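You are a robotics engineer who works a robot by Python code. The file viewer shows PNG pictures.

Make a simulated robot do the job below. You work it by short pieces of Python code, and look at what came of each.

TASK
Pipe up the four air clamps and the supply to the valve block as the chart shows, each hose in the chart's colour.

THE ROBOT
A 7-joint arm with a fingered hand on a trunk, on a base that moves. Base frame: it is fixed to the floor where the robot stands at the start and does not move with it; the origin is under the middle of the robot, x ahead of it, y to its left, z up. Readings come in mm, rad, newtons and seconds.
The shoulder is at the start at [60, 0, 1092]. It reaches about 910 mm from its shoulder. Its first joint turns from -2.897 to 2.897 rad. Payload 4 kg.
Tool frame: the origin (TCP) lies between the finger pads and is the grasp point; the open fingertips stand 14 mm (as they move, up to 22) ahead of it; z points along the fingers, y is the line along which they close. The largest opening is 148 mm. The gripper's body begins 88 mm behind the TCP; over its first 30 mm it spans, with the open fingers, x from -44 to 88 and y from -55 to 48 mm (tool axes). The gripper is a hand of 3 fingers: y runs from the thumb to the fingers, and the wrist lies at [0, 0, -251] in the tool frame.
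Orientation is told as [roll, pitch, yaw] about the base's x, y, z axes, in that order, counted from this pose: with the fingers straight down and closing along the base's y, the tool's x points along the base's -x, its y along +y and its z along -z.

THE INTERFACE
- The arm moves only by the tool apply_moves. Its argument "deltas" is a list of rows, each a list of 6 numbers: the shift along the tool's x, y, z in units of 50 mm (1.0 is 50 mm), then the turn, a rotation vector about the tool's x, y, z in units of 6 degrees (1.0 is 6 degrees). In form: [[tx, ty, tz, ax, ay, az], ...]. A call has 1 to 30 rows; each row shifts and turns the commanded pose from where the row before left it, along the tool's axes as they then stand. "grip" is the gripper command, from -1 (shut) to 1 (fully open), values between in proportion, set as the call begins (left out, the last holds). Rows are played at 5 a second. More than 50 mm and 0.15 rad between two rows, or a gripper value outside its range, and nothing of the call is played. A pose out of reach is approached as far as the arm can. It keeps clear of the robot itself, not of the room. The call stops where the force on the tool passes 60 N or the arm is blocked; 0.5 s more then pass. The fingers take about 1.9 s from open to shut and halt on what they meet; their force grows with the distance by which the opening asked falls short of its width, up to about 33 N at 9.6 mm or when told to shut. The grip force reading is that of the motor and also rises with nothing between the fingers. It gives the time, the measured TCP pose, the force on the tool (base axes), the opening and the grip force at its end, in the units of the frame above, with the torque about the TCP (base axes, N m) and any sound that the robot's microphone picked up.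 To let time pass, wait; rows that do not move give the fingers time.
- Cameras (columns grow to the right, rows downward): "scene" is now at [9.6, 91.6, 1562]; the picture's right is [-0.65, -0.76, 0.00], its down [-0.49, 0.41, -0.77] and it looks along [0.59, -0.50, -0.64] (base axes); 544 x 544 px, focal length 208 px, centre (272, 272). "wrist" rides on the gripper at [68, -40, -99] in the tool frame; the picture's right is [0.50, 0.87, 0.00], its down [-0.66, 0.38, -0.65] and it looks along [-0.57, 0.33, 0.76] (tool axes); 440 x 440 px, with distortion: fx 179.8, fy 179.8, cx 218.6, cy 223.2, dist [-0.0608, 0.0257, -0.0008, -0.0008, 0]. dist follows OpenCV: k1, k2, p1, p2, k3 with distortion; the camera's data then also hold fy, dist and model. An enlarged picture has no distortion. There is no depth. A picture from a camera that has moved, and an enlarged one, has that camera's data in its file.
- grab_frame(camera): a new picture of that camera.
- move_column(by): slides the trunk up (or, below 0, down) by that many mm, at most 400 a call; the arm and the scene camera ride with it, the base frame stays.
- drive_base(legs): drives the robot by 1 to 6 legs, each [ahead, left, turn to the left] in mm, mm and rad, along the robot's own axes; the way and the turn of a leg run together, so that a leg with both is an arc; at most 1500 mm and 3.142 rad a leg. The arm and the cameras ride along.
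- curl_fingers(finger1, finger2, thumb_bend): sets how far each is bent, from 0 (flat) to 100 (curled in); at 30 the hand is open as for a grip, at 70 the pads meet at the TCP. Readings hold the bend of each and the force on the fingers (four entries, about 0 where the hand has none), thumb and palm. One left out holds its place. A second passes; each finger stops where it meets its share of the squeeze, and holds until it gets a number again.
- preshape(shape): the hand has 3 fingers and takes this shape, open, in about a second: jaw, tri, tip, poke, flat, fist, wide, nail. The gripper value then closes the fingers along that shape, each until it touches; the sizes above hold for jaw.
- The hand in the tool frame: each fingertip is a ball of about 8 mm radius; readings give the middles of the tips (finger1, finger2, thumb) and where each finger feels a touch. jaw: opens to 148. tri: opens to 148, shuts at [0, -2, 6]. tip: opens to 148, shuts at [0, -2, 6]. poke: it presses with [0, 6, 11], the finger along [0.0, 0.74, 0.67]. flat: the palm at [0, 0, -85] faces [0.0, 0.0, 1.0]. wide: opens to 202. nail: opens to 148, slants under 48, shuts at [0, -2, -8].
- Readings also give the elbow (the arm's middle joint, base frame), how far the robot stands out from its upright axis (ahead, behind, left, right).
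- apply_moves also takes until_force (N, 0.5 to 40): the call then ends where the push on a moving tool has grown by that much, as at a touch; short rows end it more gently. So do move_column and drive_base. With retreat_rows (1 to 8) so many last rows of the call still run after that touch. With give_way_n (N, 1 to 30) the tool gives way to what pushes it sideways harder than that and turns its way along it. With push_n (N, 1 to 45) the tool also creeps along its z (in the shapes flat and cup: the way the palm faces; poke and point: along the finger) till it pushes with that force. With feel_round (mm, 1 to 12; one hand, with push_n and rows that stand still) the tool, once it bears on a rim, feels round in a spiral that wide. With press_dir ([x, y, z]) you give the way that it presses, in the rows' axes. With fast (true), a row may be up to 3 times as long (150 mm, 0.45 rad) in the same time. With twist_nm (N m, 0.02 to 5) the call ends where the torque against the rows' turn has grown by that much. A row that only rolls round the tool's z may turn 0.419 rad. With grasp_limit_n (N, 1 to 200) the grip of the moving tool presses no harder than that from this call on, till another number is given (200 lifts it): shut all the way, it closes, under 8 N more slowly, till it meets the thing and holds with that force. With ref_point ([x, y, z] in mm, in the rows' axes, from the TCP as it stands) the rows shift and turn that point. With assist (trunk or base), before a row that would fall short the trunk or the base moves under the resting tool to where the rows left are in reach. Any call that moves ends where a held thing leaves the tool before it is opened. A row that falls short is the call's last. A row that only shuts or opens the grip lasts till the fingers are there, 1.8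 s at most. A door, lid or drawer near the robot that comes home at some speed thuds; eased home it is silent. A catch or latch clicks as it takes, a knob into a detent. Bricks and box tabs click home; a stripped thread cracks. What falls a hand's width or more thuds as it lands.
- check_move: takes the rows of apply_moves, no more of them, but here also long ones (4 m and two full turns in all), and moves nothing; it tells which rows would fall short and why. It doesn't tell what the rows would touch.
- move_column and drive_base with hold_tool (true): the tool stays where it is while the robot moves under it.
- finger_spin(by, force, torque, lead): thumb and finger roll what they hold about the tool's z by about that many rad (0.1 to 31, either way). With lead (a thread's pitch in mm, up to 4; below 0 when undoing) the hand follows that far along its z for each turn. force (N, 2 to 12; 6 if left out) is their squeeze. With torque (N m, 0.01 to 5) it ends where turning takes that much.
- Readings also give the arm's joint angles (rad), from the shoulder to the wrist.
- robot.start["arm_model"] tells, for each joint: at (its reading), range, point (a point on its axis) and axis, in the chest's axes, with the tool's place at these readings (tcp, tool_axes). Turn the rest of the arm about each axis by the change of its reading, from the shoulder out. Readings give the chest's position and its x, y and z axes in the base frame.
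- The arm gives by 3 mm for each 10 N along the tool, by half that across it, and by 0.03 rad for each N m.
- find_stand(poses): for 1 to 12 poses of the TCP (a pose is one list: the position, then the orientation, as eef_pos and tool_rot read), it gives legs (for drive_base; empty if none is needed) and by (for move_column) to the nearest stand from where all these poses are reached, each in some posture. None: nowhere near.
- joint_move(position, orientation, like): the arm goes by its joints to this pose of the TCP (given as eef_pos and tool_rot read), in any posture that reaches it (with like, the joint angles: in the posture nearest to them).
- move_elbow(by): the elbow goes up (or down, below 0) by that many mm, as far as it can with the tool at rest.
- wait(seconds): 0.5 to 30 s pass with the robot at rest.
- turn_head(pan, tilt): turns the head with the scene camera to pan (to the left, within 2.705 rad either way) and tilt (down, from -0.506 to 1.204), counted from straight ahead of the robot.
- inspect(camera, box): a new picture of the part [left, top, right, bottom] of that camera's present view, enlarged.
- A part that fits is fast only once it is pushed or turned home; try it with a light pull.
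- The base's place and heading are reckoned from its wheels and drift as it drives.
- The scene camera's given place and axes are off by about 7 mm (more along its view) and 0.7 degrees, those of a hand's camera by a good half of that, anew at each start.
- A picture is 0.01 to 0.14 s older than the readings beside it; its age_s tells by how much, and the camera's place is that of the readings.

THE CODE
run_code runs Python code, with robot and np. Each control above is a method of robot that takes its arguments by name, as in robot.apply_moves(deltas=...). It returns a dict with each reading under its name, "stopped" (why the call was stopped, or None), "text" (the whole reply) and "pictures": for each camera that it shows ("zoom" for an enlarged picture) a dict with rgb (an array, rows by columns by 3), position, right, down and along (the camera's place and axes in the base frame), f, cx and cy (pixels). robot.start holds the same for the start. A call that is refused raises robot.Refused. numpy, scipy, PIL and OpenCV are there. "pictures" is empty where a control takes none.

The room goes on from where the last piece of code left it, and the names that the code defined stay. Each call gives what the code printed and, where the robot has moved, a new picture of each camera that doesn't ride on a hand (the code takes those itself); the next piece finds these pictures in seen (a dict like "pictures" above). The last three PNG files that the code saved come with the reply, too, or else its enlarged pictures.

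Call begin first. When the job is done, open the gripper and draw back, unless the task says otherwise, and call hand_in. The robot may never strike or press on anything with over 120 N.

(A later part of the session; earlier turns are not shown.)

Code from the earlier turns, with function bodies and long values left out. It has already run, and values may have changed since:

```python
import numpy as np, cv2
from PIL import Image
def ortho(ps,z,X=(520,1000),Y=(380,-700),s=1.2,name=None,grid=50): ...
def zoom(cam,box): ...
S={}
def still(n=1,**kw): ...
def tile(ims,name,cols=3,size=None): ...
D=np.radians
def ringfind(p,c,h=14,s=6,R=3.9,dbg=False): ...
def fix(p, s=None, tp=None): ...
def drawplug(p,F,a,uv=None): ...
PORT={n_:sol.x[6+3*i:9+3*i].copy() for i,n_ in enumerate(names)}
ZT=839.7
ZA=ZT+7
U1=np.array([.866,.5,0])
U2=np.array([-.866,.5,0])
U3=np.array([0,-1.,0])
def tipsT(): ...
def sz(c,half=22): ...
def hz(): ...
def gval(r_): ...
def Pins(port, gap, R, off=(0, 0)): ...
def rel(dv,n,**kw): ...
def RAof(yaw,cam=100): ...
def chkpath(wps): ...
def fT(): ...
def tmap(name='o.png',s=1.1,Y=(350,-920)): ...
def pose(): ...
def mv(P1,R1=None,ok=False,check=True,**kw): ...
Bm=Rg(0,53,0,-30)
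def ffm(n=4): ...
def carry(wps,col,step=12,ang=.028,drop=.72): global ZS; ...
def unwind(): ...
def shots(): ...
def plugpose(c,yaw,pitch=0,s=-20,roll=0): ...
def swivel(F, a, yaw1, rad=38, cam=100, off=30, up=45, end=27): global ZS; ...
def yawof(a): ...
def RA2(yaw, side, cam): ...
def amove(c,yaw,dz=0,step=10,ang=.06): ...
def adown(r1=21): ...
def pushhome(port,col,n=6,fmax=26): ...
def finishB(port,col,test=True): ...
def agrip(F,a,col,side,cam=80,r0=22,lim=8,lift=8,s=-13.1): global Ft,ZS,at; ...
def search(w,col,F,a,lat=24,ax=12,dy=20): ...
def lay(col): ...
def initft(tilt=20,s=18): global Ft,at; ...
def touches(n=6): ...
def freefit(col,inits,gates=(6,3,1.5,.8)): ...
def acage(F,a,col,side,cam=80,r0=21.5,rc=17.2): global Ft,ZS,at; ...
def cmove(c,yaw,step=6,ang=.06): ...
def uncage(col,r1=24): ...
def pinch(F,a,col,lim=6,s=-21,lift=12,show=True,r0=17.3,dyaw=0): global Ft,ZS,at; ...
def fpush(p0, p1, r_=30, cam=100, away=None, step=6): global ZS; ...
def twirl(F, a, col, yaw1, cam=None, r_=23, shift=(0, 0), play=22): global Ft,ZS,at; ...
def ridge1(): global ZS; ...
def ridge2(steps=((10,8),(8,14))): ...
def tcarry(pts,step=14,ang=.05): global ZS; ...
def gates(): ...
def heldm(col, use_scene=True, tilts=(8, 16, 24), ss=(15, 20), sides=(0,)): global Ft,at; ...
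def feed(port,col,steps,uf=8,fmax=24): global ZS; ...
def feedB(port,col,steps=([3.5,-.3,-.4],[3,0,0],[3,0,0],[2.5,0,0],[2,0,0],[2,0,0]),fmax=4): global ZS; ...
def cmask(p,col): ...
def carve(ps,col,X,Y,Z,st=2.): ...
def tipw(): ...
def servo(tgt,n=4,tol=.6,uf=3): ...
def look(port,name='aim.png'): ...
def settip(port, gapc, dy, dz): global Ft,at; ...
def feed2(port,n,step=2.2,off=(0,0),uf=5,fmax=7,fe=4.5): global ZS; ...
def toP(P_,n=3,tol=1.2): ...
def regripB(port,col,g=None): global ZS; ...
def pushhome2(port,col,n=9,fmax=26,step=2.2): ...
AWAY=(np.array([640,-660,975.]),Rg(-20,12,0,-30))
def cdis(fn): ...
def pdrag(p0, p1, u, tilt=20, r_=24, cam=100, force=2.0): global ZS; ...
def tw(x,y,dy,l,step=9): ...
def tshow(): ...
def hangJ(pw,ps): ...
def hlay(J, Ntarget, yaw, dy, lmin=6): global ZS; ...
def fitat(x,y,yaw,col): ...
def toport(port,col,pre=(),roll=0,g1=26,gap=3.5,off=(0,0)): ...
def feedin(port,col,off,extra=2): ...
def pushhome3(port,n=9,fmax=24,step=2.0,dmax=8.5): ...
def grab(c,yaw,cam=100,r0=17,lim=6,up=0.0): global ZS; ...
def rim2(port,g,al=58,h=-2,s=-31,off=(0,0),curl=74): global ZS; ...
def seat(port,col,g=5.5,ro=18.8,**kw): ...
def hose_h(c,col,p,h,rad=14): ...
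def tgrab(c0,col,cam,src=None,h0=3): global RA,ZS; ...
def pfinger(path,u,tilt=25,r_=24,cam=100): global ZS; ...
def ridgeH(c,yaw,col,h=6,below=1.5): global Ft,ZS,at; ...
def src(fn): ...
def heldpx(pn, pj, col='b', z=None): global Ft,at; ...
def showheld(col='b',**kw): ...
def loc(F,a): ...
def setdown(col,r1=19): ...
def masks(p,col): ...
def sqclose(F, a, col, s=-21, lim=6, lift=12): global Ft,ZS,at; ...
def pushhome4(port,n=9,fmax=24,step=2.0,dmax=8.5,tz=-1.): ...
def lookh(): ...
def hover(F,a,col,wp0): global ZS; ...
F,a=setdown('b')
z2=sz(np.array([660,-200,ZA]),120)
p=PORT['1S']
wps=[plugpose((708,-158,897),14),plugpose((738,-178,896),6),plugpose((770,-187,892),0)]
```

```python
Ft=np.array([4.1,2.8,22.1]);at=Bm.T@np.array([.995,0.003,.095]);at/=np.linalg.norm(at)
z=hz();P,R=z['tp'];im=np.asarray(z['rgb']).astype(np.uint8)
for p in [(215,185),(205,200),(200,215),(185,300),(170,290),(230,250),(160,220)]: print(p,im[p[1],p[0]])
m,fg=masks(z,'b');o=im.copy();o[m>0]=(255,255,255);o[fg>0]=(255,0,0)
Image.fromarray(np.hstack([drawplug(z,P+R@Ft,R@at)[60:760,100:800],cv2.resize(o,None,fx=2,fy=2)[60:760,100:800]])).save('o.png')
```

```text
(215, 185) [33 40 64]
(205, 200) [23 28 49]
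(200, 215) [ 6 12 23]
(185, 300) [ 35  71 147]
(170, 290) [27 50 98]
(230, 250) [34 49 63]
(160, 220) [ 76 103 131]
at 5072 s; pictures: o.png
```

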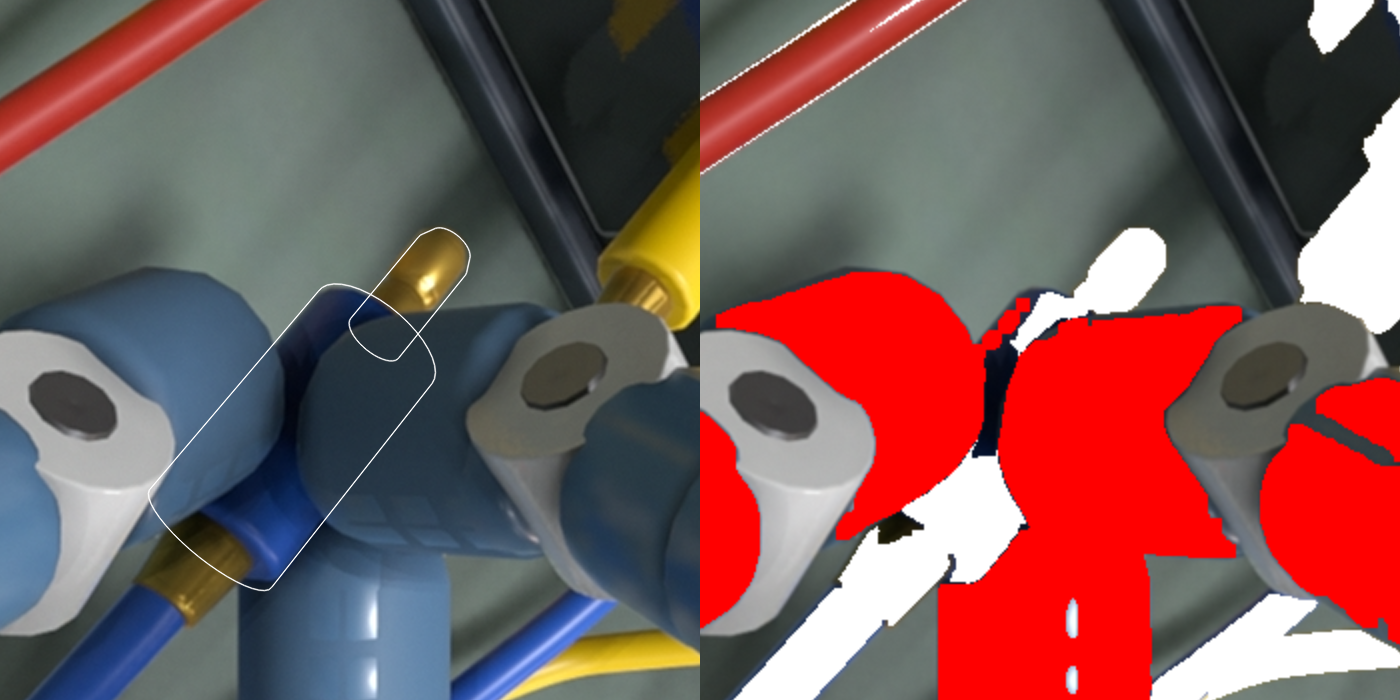

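```python
def toport2(port,col,pre=(),roll=0,gap=3.5):
    p=PORT[port];carry(list(pre)+[plugpose((p[0]-62,p[1],p[2]+2),0,roll=roll),plugpose((p[0]-46,p[1],p[2]),0,roll=roll)],col,step=4,ang=.025,drop=.6)
    w=hz();P,R=w['tp'];f=ringfind(w,p,h=8);print('ring',None if f is None else ((f[0]-p).round(1),round(f[1],2)),(tipw()-p).round(1),(R@at).round(3))
    Image.fromarray(drawplug(w,P+R@Ft,R@at)[60:760,100:800]).save('o.png')
    ro=(f[0]-p)[1:] if f is not None and f[1]>.6 else np.zeros(2);off=np.clip(ro,-1,1)*.6
    mv(Pins(port,gap,R,off),R,step=3,ang=.03,until_force=2.5);still(1);look(port);print('off',off.round(1),'axis',(pose()[1]@at).round(3),S['joint angles']);return off
off=toport2('1S','b')
```

```text
[ 797. -188.  895.] 4.9 0.1 [72.0, 67.0, 66.0] [-0.695, 0.387, -0.658, 2.175, 2.635, 0.202, -1.372]
[ 812. -187.  896.] 2.75 0.1 [70.0, 67.0, 67.0] [-0.665, 0.421, -0.635, 2.122, 2.543, 0.19, -1.272]
Traceback (most recent call last):
  File "code493", line 7, in <module>
    off=toport2('1S','b')
  File "code493", line 2, in toport2
    p=PORT[port];carry(list(pre)+[plugpose((p[0]-62,p[1],p[2]+2),0,roll=roll),plugpose((p[0]-46,p[1],p[2]),0,roll=roll)],col,step=4,ang=.025,drop=.6)
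                 ~~~~~^^^^^^^^^^^^^^^^^^^^^^^^^^^^^^^^^^^^^^^^^^^^^^^^^^^^^^^^^^^^^^^^^^^^^^^^^^^^^^^^^^^^^^^^^^^^^^^^^^^^^^^^^^^^^^^^^^^^^^^^^^^^^^^
  File "code138", line 30, in carry
    if f1<drop*f0: raise Lost('squeeze falling')
                   ^^^^^^^^^^^^^^^^^^^^^^^^^^^^^
Lost: squeeze falling
at 5076 s; pictures: scene, t.png
```

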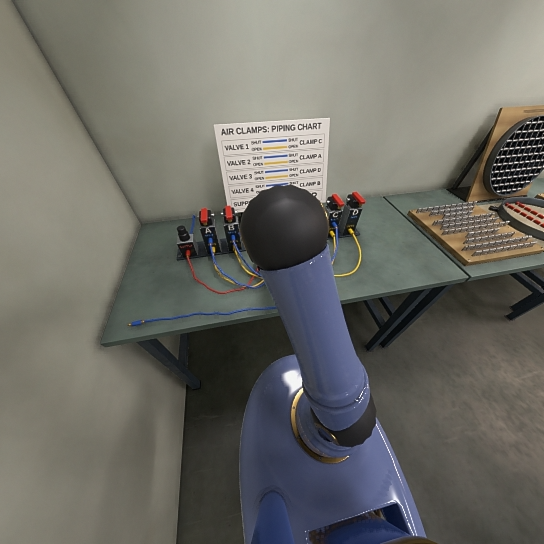

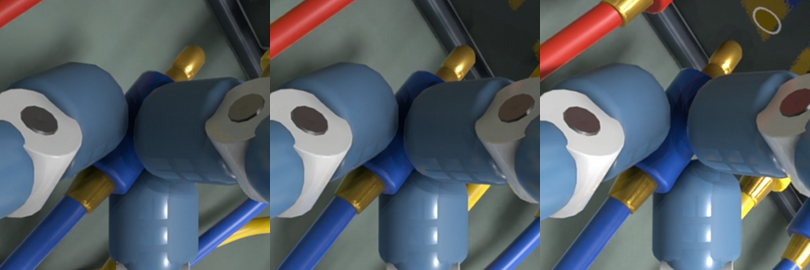

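```python
for i in range(3): print(ffm(2),S['bend'],S['grasp_force'])
showheld('b',gates=(2,1.5,.8,.6),sa=.08);p=PORT['1S'];w=hz();f=ringfind(w,p,h=8);print((f[0]-p).round(1),f[1],(tipw()-p).round(1))
```

```text
2.85 [70.0, 67.0, 67.0] 2.6
2.8 [70.0, 66.0, 67.0] 3.0
2.92 [70.0, 66.0, 67.0] 3.5
contacts s [-21.  -20.3] Ft [ 3.2  2.4 23.6] axis [0.995 0.037 0.097] tilt to z 42.6 [78] 0.115
F [ 831.6 -187.2  883.1] yaw 1.9 pitch 0.0 [[-11.6, 0.2, 17.1], [-20.2, -12.2, 4.0], [-20.6, 11.8, 4.4]] [0.0, 2.8, 0.0, 0.1, 3.1, 0.1]
[ 0.  -1.  -0.2] 0.8751645684242249 [-12.9   1.1   0.2]
at 5078 s; pictures: scene, o.png
```

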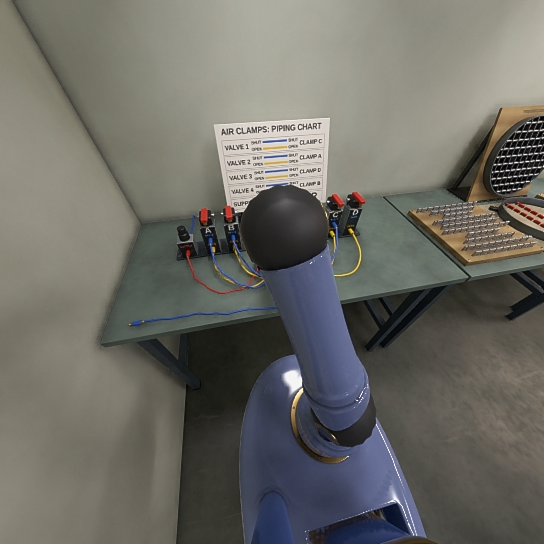

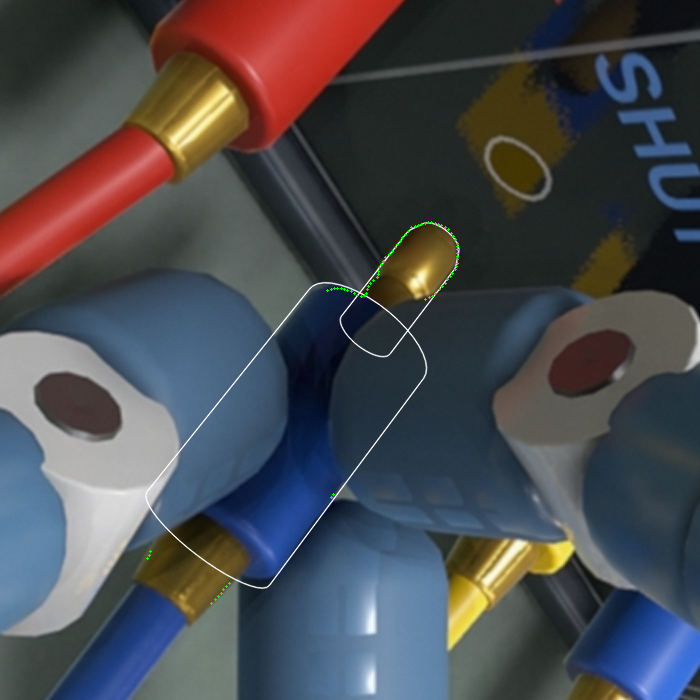

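```python
R=pose()[1];mv(Pins('1S',3.5,R,(-.7,-.1)),R,step=2.5,until_force=2.5);still(1)
showheld('b',gates=(1.5,.8,.6),sa=.06);look('1S')
```

```text
contacts s [-20.6 -19.2] Ft [ 3.4  2.2 23.2] axis [0.995 0.033 0.094] tilt to z 42.4 [77] 0.114
F [ 840.4 -187.3  881.2] yaw 1.5 pitch -0.2 [[-11.5, -0.0, 16.8], [-20.0, -12.5, 3.7], [-20.4, 11.5, 4.1]] [0.0, 2.9, 0.1, 0.0, 3.1, 0.1]
tip-port [-4.1  0.9 -1.7] [-0.1  1.2 -0.4] [0.0, 2.9, 0.1, 0.0, 3.1, 0.1]
at 5080 s; pictures: scene, o.png, aim.png
```

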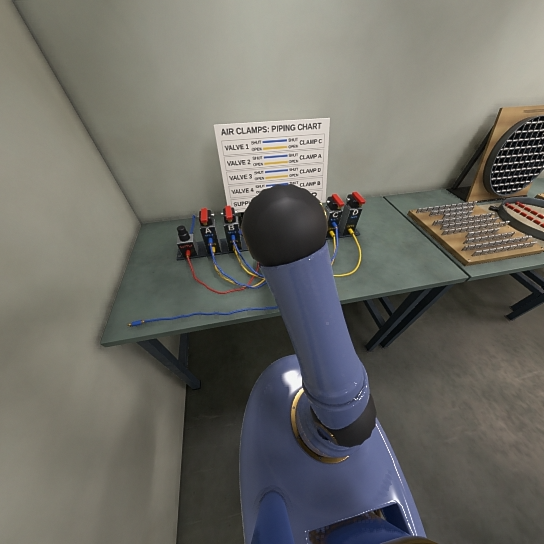

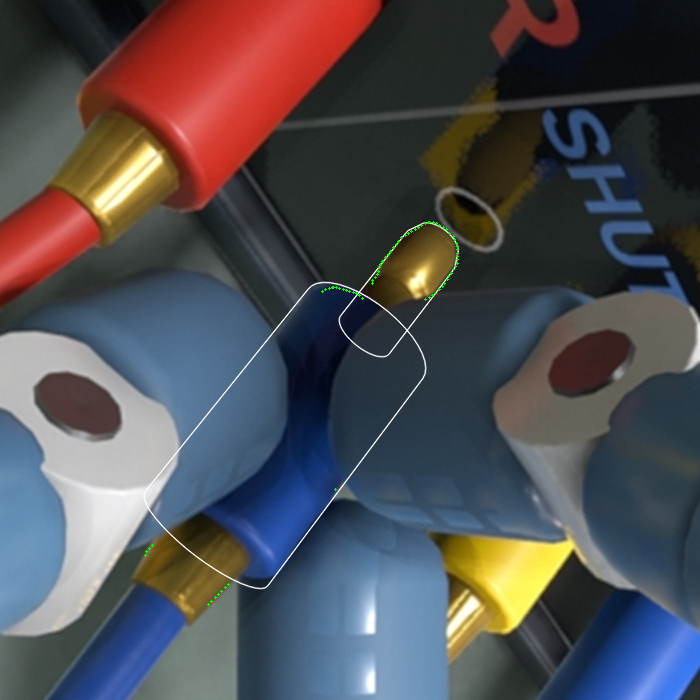

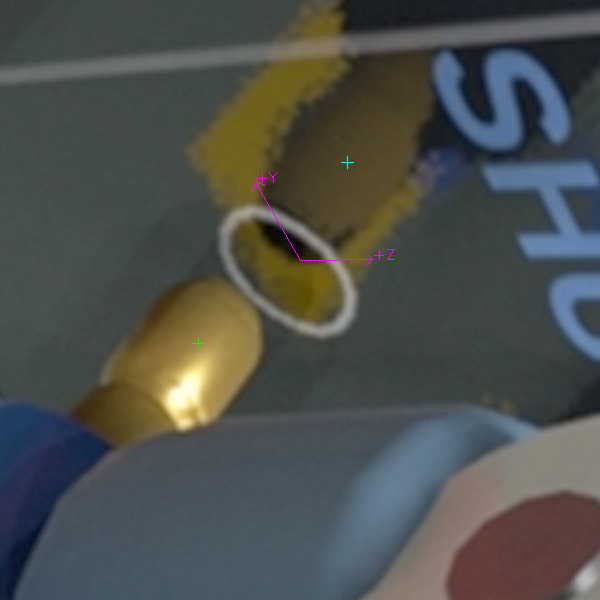

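```python
servo(PORT['1S']+[-4.0,0.3,-0.4],tol=.4);look('1S')
```

```text
servo err [-0.7  0.1 -0.3] 2
tip-port [-4.7  0.4 -0.7] [-0.5 -0.1 -0.4] [0.1, 2.9, 0.0, 0.1, 3.0, 0.0]
at 5082 s; pictures: scene, aim.png
```

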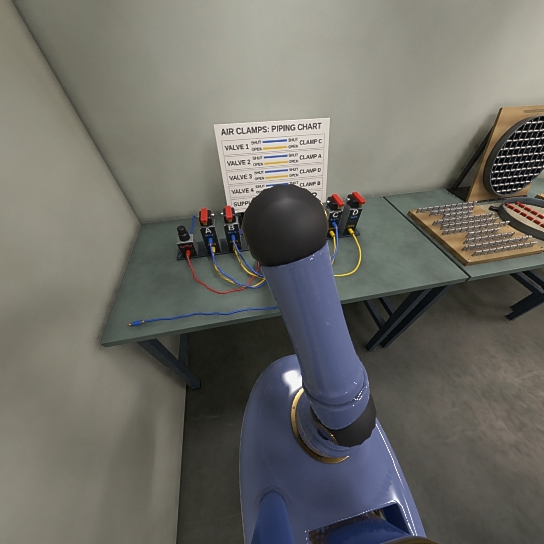

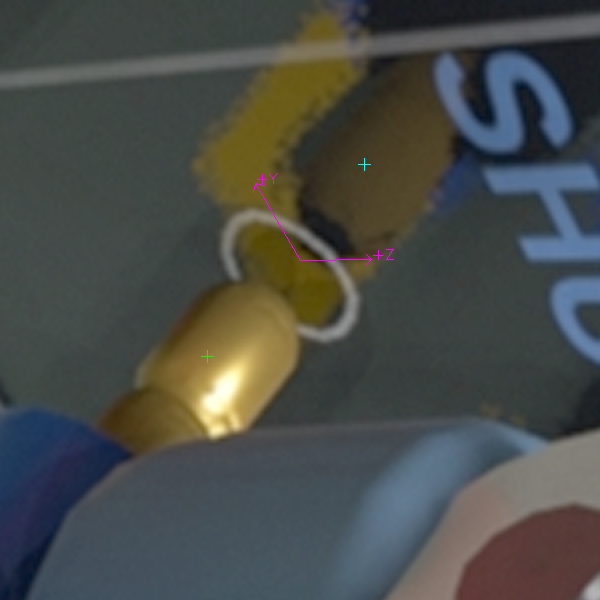

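```python
showheld('b',gates=(2.5,1.5,.8,.6),sa=.1)
t=tipw()-PORT['1S'];print(t.round(1));off=t[1:]+[-.5,-.85];print(off)
```

```text
contacts s [-21.  -20.6] Ft [ 4.   3.  23.6] axis [0.986 0.056 0.159] tilt to z 46.2 [70] 0.099
F [ 840.7 -188.2  882.7] yaw 2.8 pitch 3.7 [[-11.3, 0.7, 17.1], [-20.6, -11.7, 5.6], [-20.8, 12.5, 5.0]] [0.1, 2.9, 0.0, 0.1, 3.0, 0.0]
[-3.8  0.3  0.7]
[-0.236 -0.116]
at 5082 s; pictures: o.png
```

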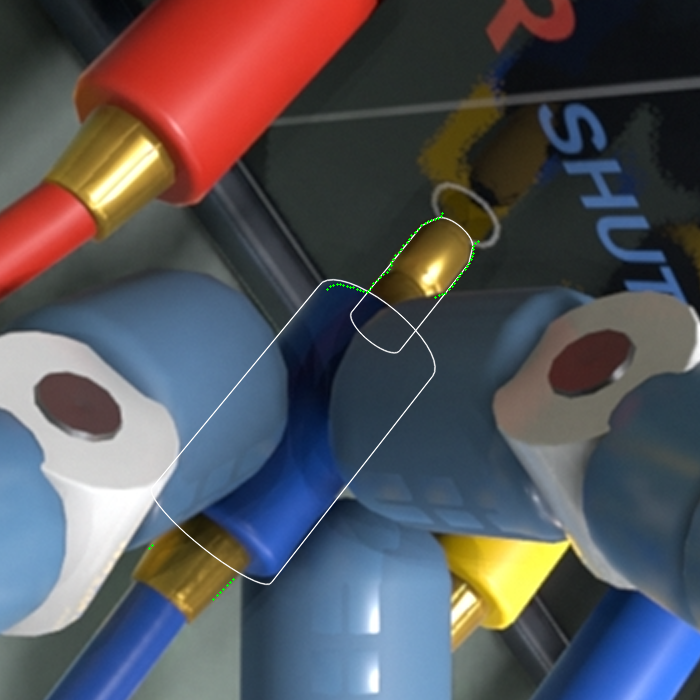

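```python
feed2('1S',4,step=2.2,off=(-.3,-.4),uf=3,fmax=4.2,fe=2.8);look('1S')
```

```text
[-1.2  0.4  0.6] [-1.  -0.4  0. ] [0.  2.7 2.9] [19.1, 24.1, 19.3] False []
[ 1.6 -0.2 -0.4] [-1.8 -0.1  0.7] [0.8 4.8 5.3] [17.3, 24.6, 16.4] False []
[ 3.9 -0.7 -1.3] [-3.2  0.3  0.5] [0.9 3.8 3.9] [14.6, 22.6, 16.3] False []
[ 5.2 -0.3  1.2] [-3.2  0.2  0.4] [0.  2.  1.8] [19.7, 23.4, 19.6] False []
tip-port [ 5.2 -0.3  1.2] [-3.2  0.2  0.4] [0.0, 2.0, 0.0, 0.1, 1.8, 0.0]
at 5087 s; pictures: scene, t.png, aim.png
```

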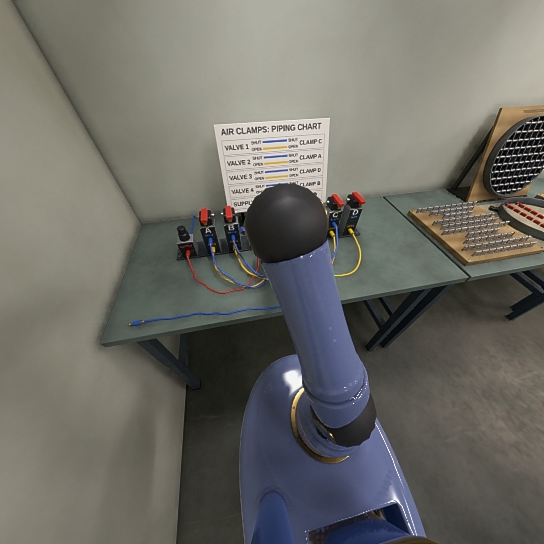

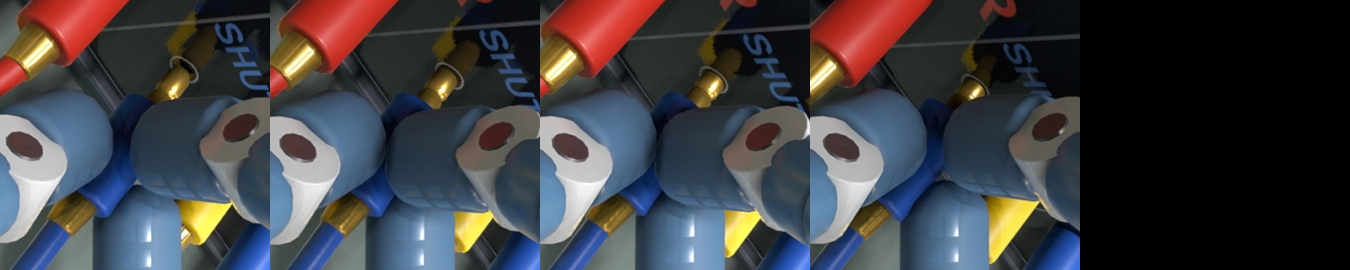

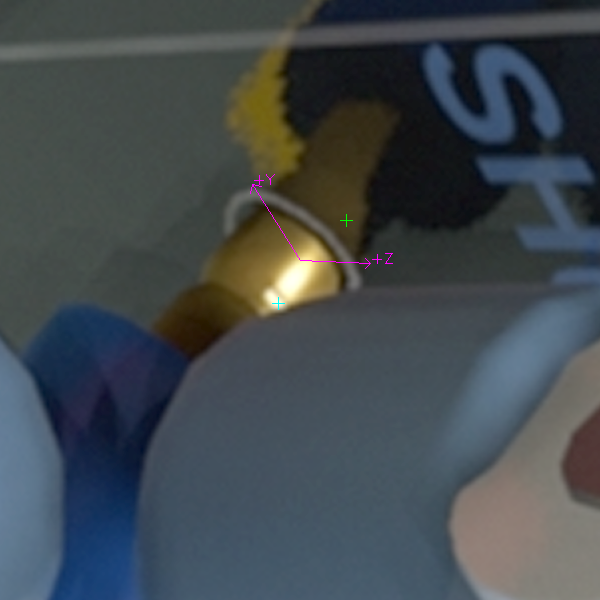

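```python
z=hz();P,R=z['tp'];im=drawplug(z,P+R@Ft,R@at);o=(255*(im[60:760,100:800]/255.)**.7).astype(np.uint8);Image.fromarray(o).save('o.png')
print(S['touch'],S['bend'],S['finger forces'],(tipsT()-PORT['1S']).round(1).tolist());T_=P+np.array([x for x in S['touch'] if x])@R.T;print((T_-PORT['1S']).round(1))
```

```text
[None, [-10.1, 1.0, 8.2], [-4.5, -7.4, 9.3]] [70.0, 67.0, 68.0] [0.0, 2.0, 0.0, 0.1, 1.8, 0.0] [[-19.8, -0.7, 16.8], [-28.9, -12.4, 3.6], [-29.4, 11.0, 4.3]]
[[-28.3  -5.7   0.9]
 [-27.    4.3   0.6]]
at 5087 s; pictures: o.png
```

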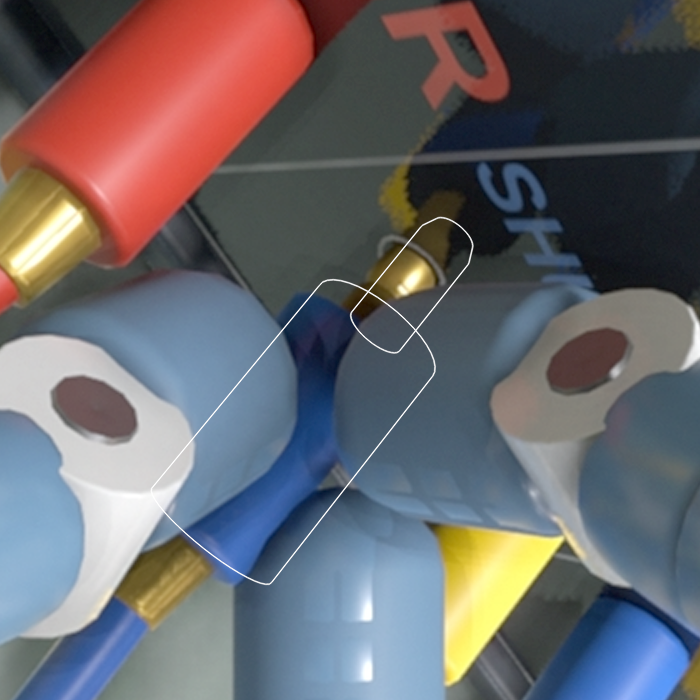

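```python
ZS=[]
rel([-7,0,0],3);print(S['finger forces'],fT());ZS.append(hz())
rel([-18,0,-10],5,until_force=3);print(S['finger forces'],fT());ZS.append(hz())
rel([-16,0,-12],5,until_force=3);print(S['finger forces'],fT(),(tipsT()-[0,0,ZT]).round(1).tolist());ZS.append(hz())
r=rel([0,0,-16],8,until_force=2);still(1);print(r['stopped'],S['finger forces'],fT(),(tipsT()-[0,0,ZT]).round(1).tolist());ZS.append(hz())
tile([z_['rgb'] for z_ in ZS],'t.png',4,330)
```

```text
[0.1, 0.7, 0.0, 0.1, 0.3, 0.0] [ 0.5 -0.4  0.3]
[0.0, 0.0, 0.0, 0.1, 0.0, 0.1] [-0.4  1.   0. ]
[0.1, 0.0, 0.0, 0.0, 0.0, 0.0] [0.2 0.6 1.3] [[807.5, -189.8, 42.1], [795.8, -200.3, 29.8], [794.9, -179.6, 29.6]]
None [0.0, 0.0, 0.0, 0.0, 0.0, 0.1] [0.5 0.1 1.4] [[808.4, -189.2, 27.2], [796.3, -200.4, 13.8], [795.8, -178.9, 14.7]]
at 5094 s; pictures: scene, t.png
```

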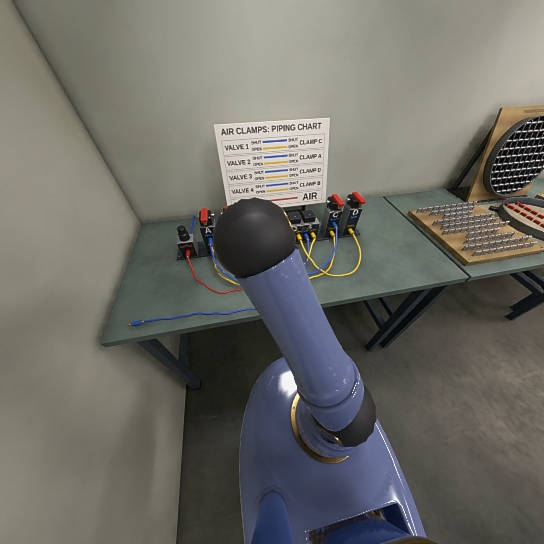

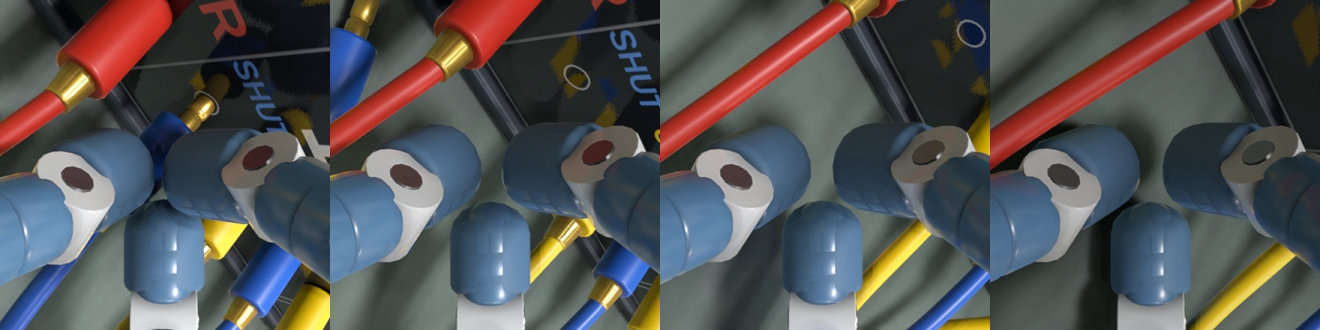

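```python
rel([-12,0,30],5,until_force=3);rel([-25,0,45],5,until_force=4);print(fT(),pose()[0])
unwind();mv(*AWAY);zs=tmap('m.png',Y=(350,-1000),s=1.0)
z2=sz(np.array([770,-150,ZA]),110);ortho([z2],ZA,(600,880),(-20,-300),3,'o.png')
```

```text
[ 1.1 -0.7  0.1] [ 759.298 -189.635  934.8  ]
jm [0.54 0.03 0.06 1.79 0.08 1.17 0.54] [0.134, 0.028, -0.353, 1.784, 0.096, 1.183, 0.534] None
at 5107 s; pictures: scene, m.png, o.png
```

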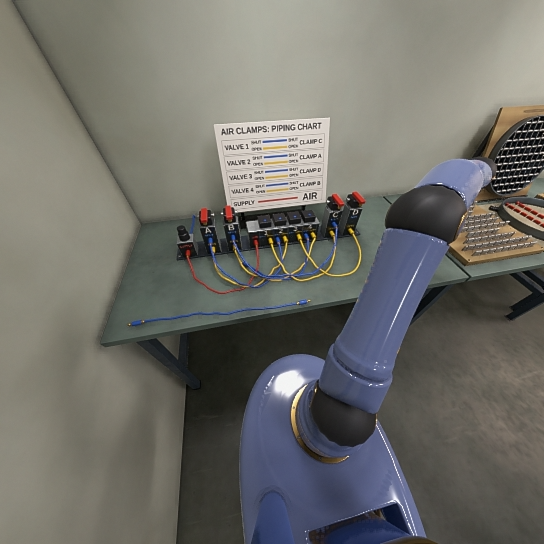

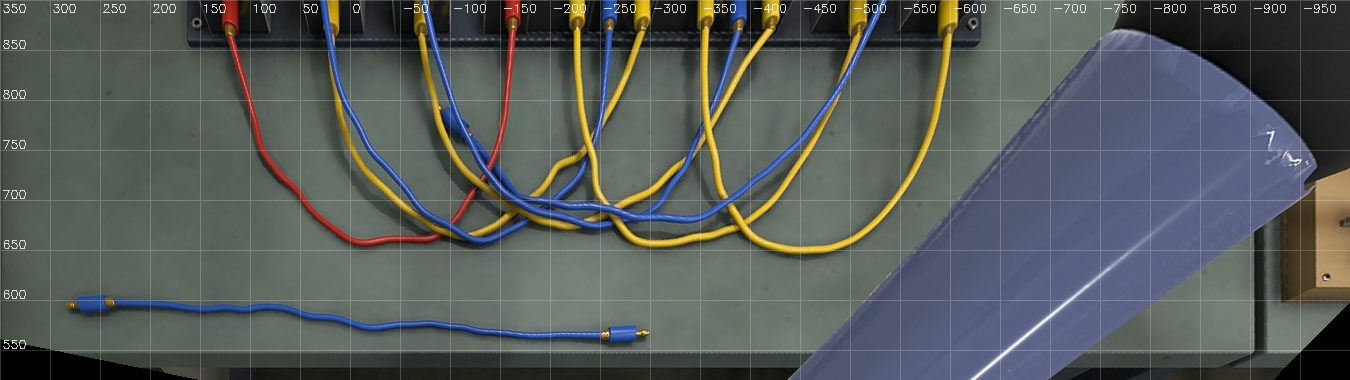

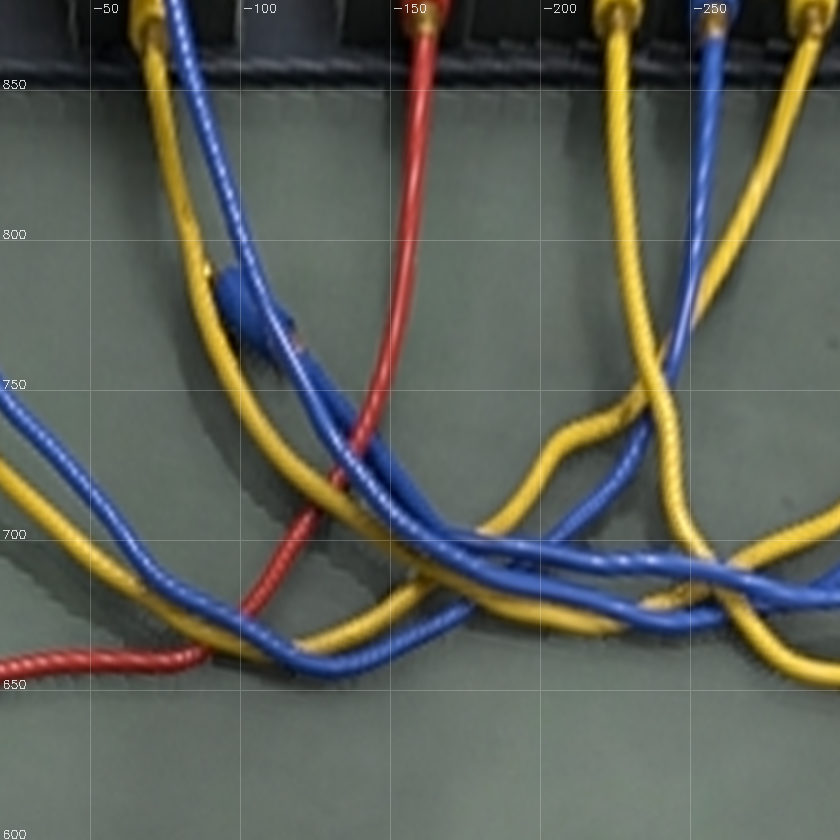

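```python
s_=sz(np.array([692,-225,ZT+15]),45)
still(1,grip=gval(26),grasp_limit_n=200)
RA=RAof(85,100);mv([660,-400,990],RA);mv([692,-226,935],RA);mv([692,-226,912],RA);still(1);w=fix(zoom('wrist',[130,120,310,300]))
O=[]
for h in (10,18,26):
    O.append(np.vstack([ortho([s_],ZT+h,(655,735),(-170,-280),4),ortho([w],ZT+h,(655,735),(-170,-280),4)]))
Image.fromarray(np.hstack(O)).save('o.png');print(S['joint angles'])
```

```text
[-0.061, 0.333, -0.068, 1.777, 0.031, 1.03, 0.068]
at 5113 s; pictures: scene, o.png
```

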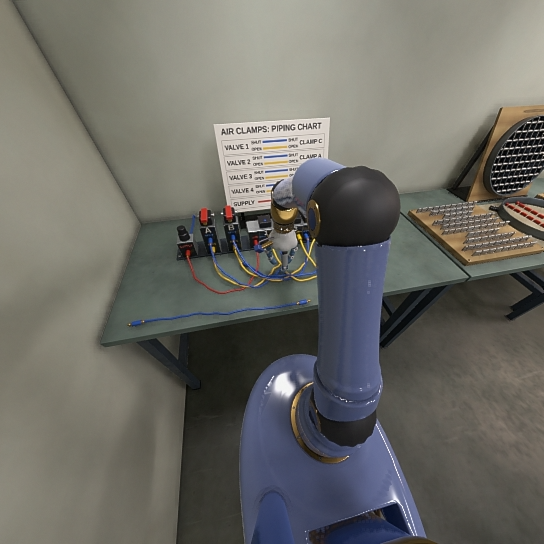

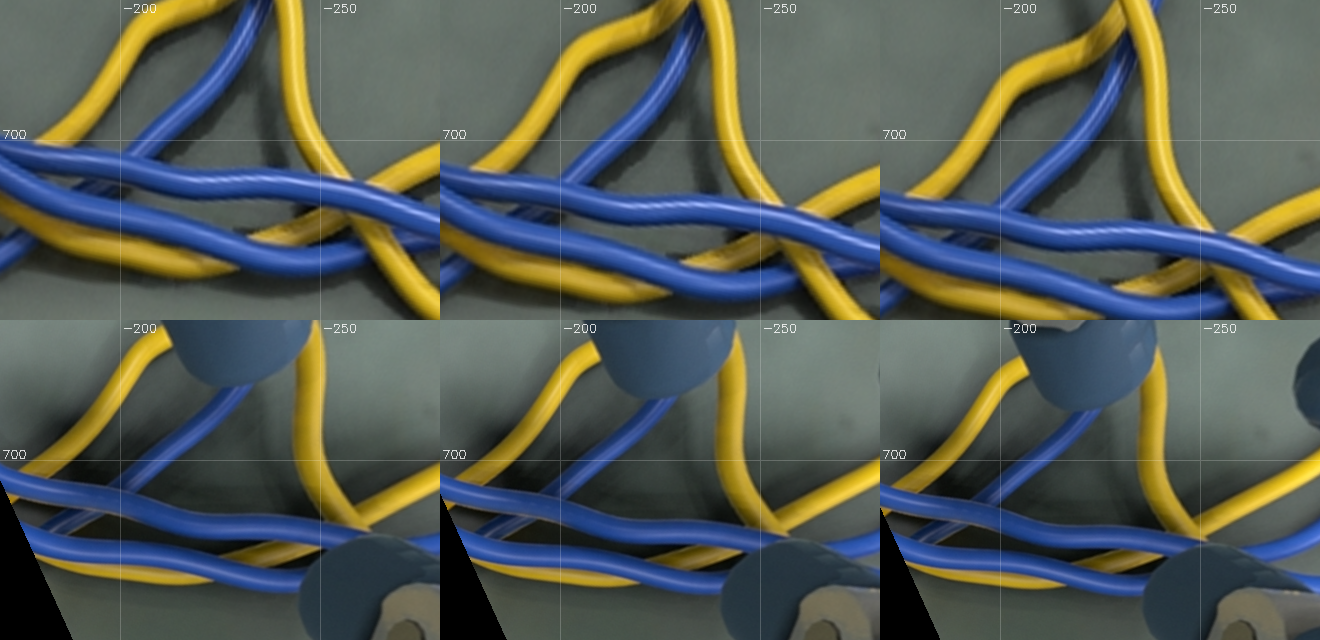

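```python
def grabair(c,yaw,h,cam=100,r0=18.5,lim=6):
    global ZS,RA
    RA=RAof(yaw,cam);n_=np.array([-np.sin(D(yaw)),np.cos(D(yaw)),0]);lat=np.array([RA@U@n_ for U in(U1,U2,U3)]);sg=np.sign(lat[np.abs(lat).argmax()])
    PA=np.array([c[0],c[1],ZT+h+6])-n_*sg*3.5
    still(1,grip=gval(r0),grasp_limit_n=200);mv(PA+[0,0,16],RA,step=5);toP(PA+[0,0,14],tol=.8);ZS=[hz()]
    mv(PA,RA,step=2.5,until_force=2);toP(PA,tol=.8);print((pose()[0]-PA).round(1),(tipsT()-[0,0,ZT]).round(1).tolist(),fT());ZS.append(hz())
    still(1,grip=-1,grasp_limit_n=lim);still(2);print(S['bend'],S['finger forces'],S['grasp_force'],fT());ZS.append(hz())
grabair((682,-227),87,21.5)
rel([0,-2,14],4);still(1);ZS.append(hz());print(S['grasp_force'],fT());tile([z_['rgb'] for z_ in ZS],'t.png',4,330)
z2=sz(np.array([700,-200,ZA+20]),70);Image.fromarray(np.asarray(z2['rgb']).astype(np.uint8)).save('o.png')
```

```text
[ 0.6 -0.4  0. ] [[696.2, -213.9, 21.5], [694.2, -244.0, 21.4], [667.4, -226.8, 20.9]] [-0.2  0.8  0. ]
[70.0, 70.0, 70.0] [0.1, 0.0, 0.1, 0.0, 0.0, 0.1] 6.0 [-0.3  0.1  0.9]
5.8 [-0.9  0.3 -0.8]
at 5124 s; pictures: scene, t.png, o.png
```

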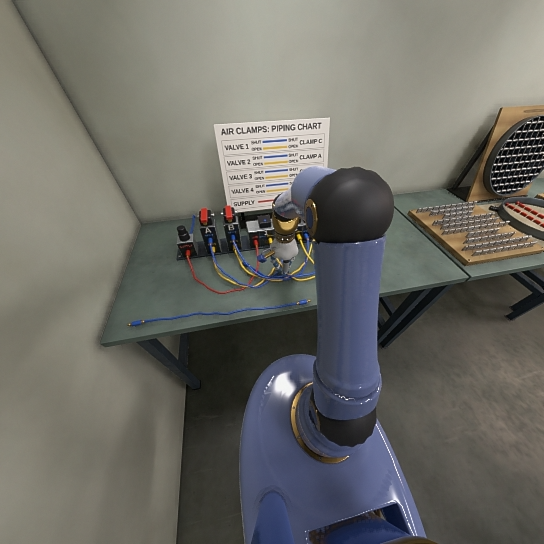

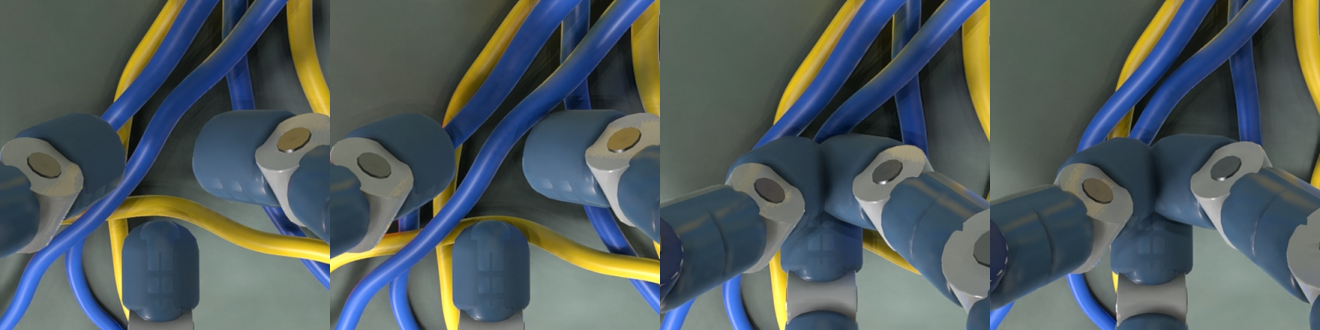

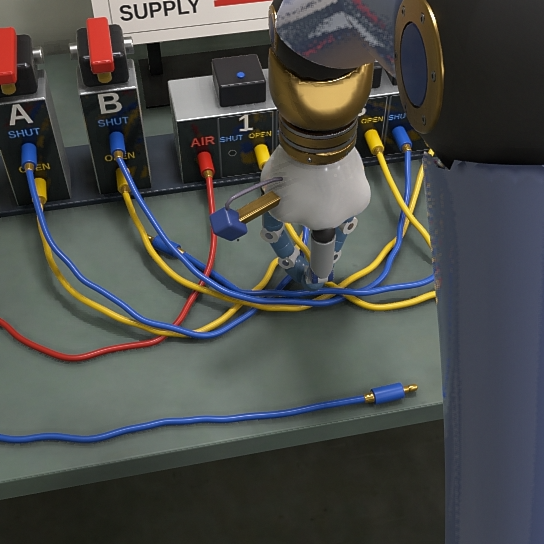

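```python
still(1,grip=gval(20),grasp_limit_n=200);still(1)
PA=np.array([684.5,-227,ZT+20+6]);ZS=[hz()]
mv(PA,RA,step=2.5,until_force=2);toP(PA,tol=.8);ZS.append(hz())
for d in ([-10,0,0],[-10,-2,0],[-10,-3,-1]):
    rel(d,4,until_force=2);ZS.append(hz());print((tipsT()-[0,0,ZT]).round(1).tolist(),fT())
tile([z_['rgb'] for z_ in ZS],'t.png',5,270)
z2=sz(np.array([690,-200,ZA+10]),70);Image.fromarray(np.asarray(z2['rgb']).astype(np.uint8)).save('o.png')
```

```text
[[683.5, -210.1, 18.8], [679.8, -244.7, 18.7], [653.1, -225.9, 18.0]] [ 0.7 -0.2  0.4]
[[674.9, -212.6, 17.8], [672.4, -246.9, 17.9], [642.9, -229.0, 17.4]] [ 0.7  0.1 -0.1]
[[662.9, -214.8, 17.2], [662.6, -248.4, 16.9], [633.1, -230.5, 16.4]] [-0.2 -0.3 -0.3]
at 5136 s; pictures: scene, t.png, o.png
```

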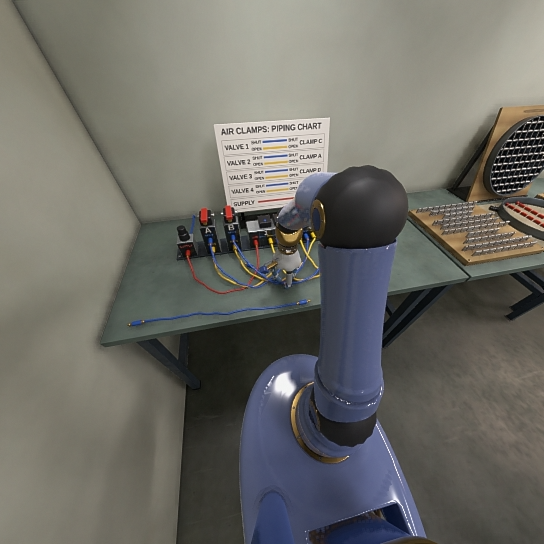

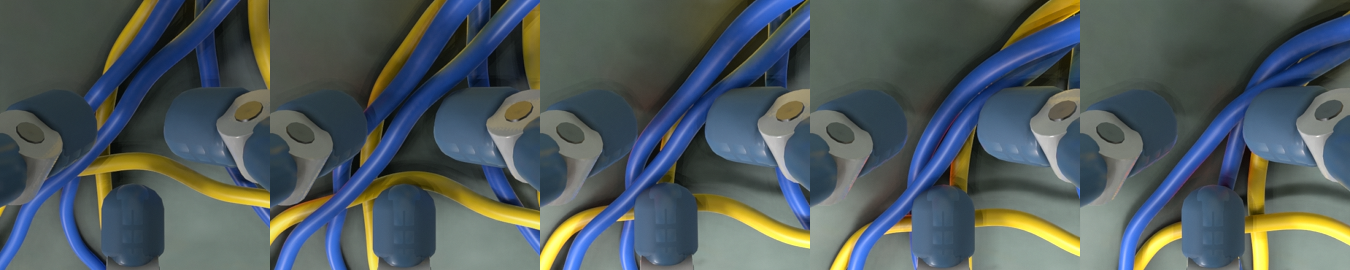

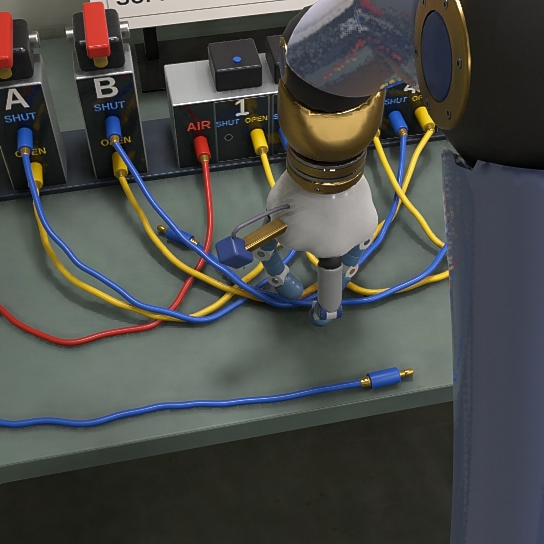

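```python
w=fix(zoom('wrist',[150,90,330,270]));z2=sz(np.array([680,-190,ZA+10]),35)
tile([np.asarray(x['rgb']).astype(np.uint8) for x in (w,z2)],'o.png',2,650)
```

```text
at 5136 s; pictures: o.png
```

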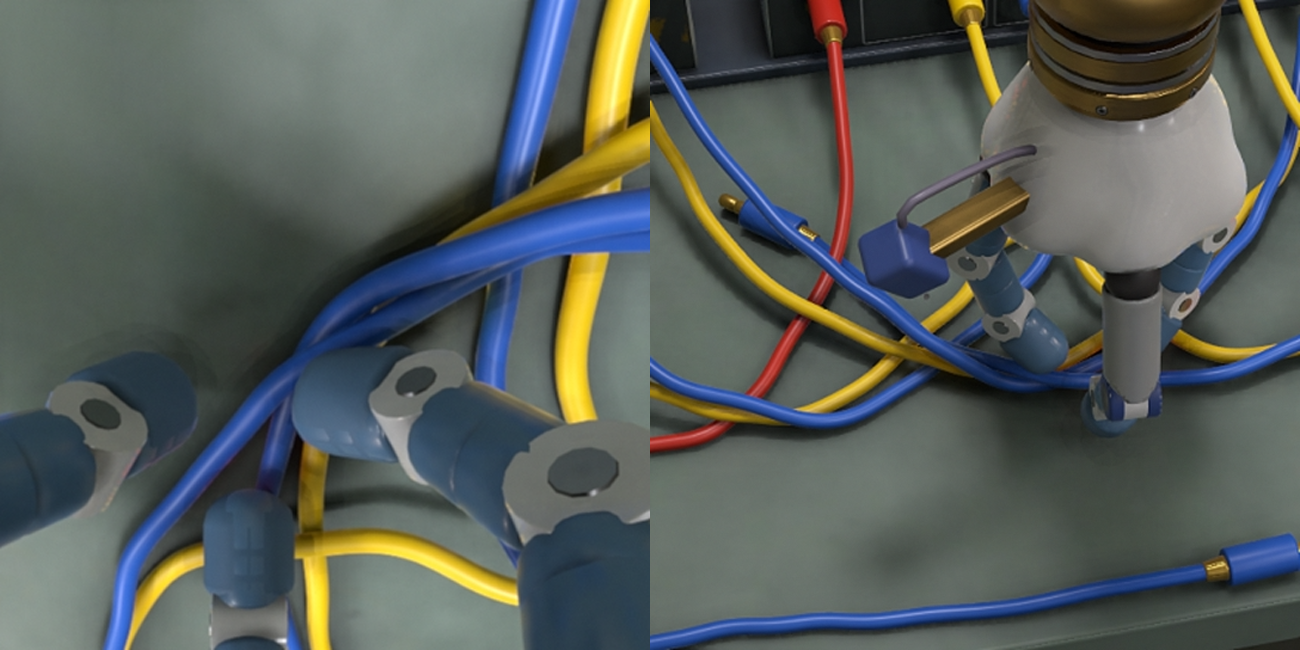

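```python
ZS=[]
for d in ([-4,-16,1],[-8,-12,-1],[-8,-6,-3]):
    rel(d,4,until_force=2);ZS.append(hz());print((tipsT()-[0,0,ZT]).round(1).tolist(),fT())
tile([z_['rgb'] for z_ in ZS],'t.png',3,330)
w=fix(zoom('wrist',[150,90,330,270]));z2=sz(np.array([680,-200,ZA+10]),45)
tile([np.asarray(x['rgb']).astype(np.uint8) for x in (w,z2)],'o.png',2,650)
```

```text
[[660.3, -231.2, 19.6], [659.0, -265.3, 19.6], [629.5, -247.4, 19.1]] [-0.6 -0.1  0.5]
[[650.9, -243.5, 17.3], [649.5, -277.6, 17.3], [620.1, -259.7, 16.8]] [ 0.3 -0.4  0.2]
[[645.0, -248.2, 15.4], [643.7, -282.3, 15.4], [614.2, -264.4, 14.9]] [0.5 0.2 0.6]
at 5140 s; pictures: scene, t.png, o.png
```

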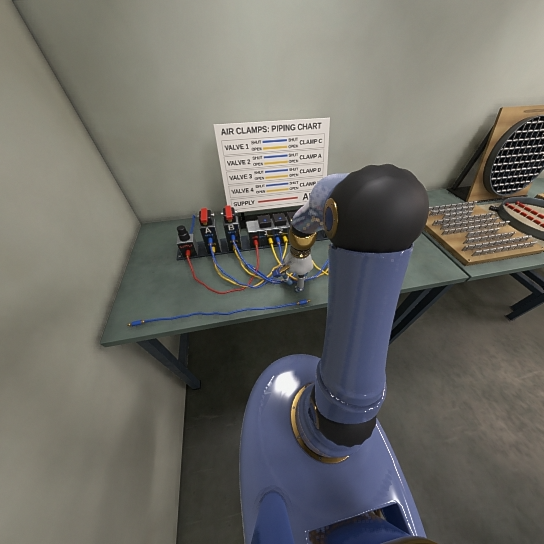

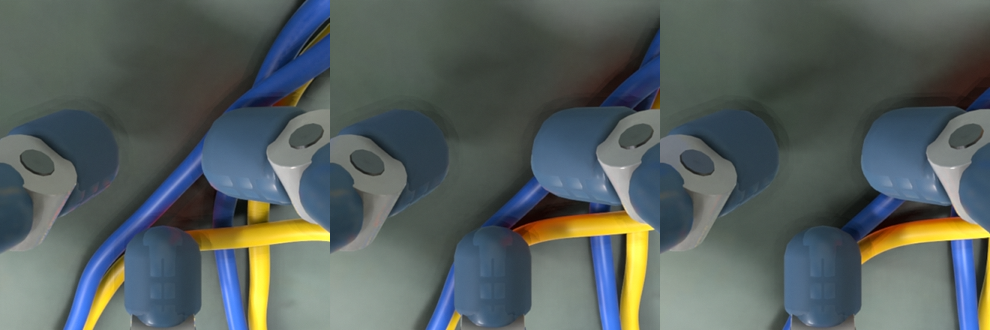

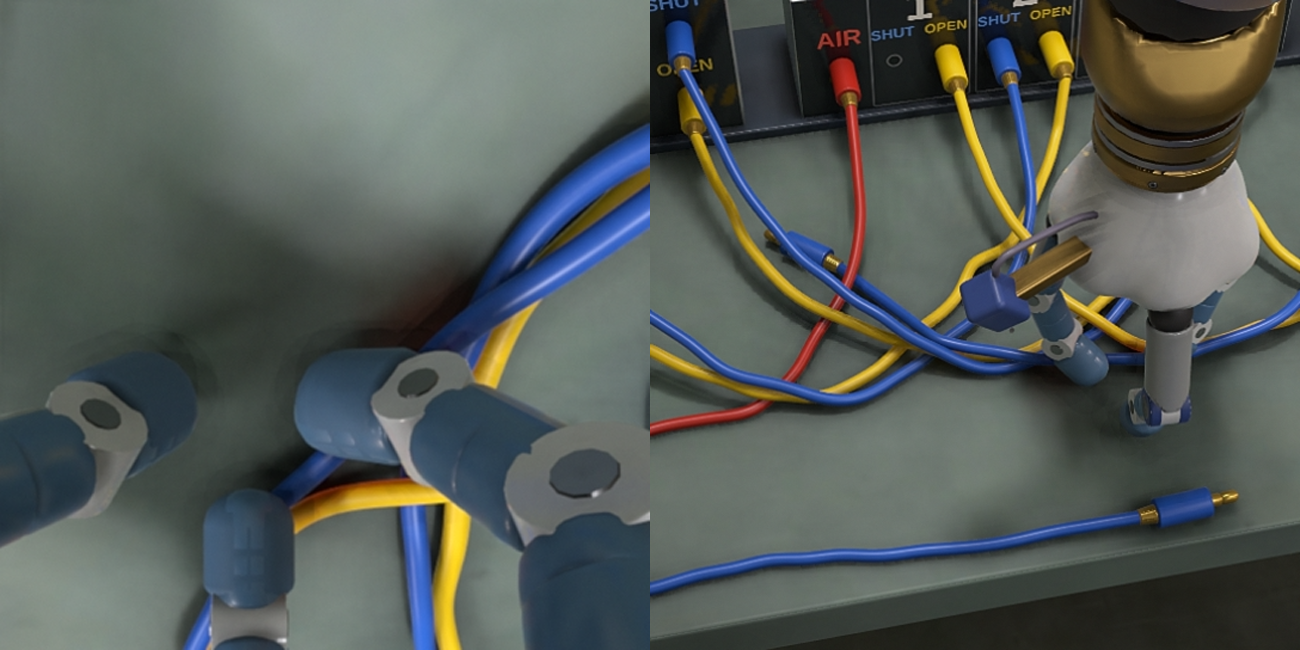

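```python
rel([-4,0,50],6);mv([630,-400,990]);mv(*AWAY)
z2=sz(np.array([700,-270,ZA]),130);ortho([z2],ZA+3,(600,820),(-70,-470),3.2,'o.png')
```

```text
at 5146 s; pictures: scene, o.png
```

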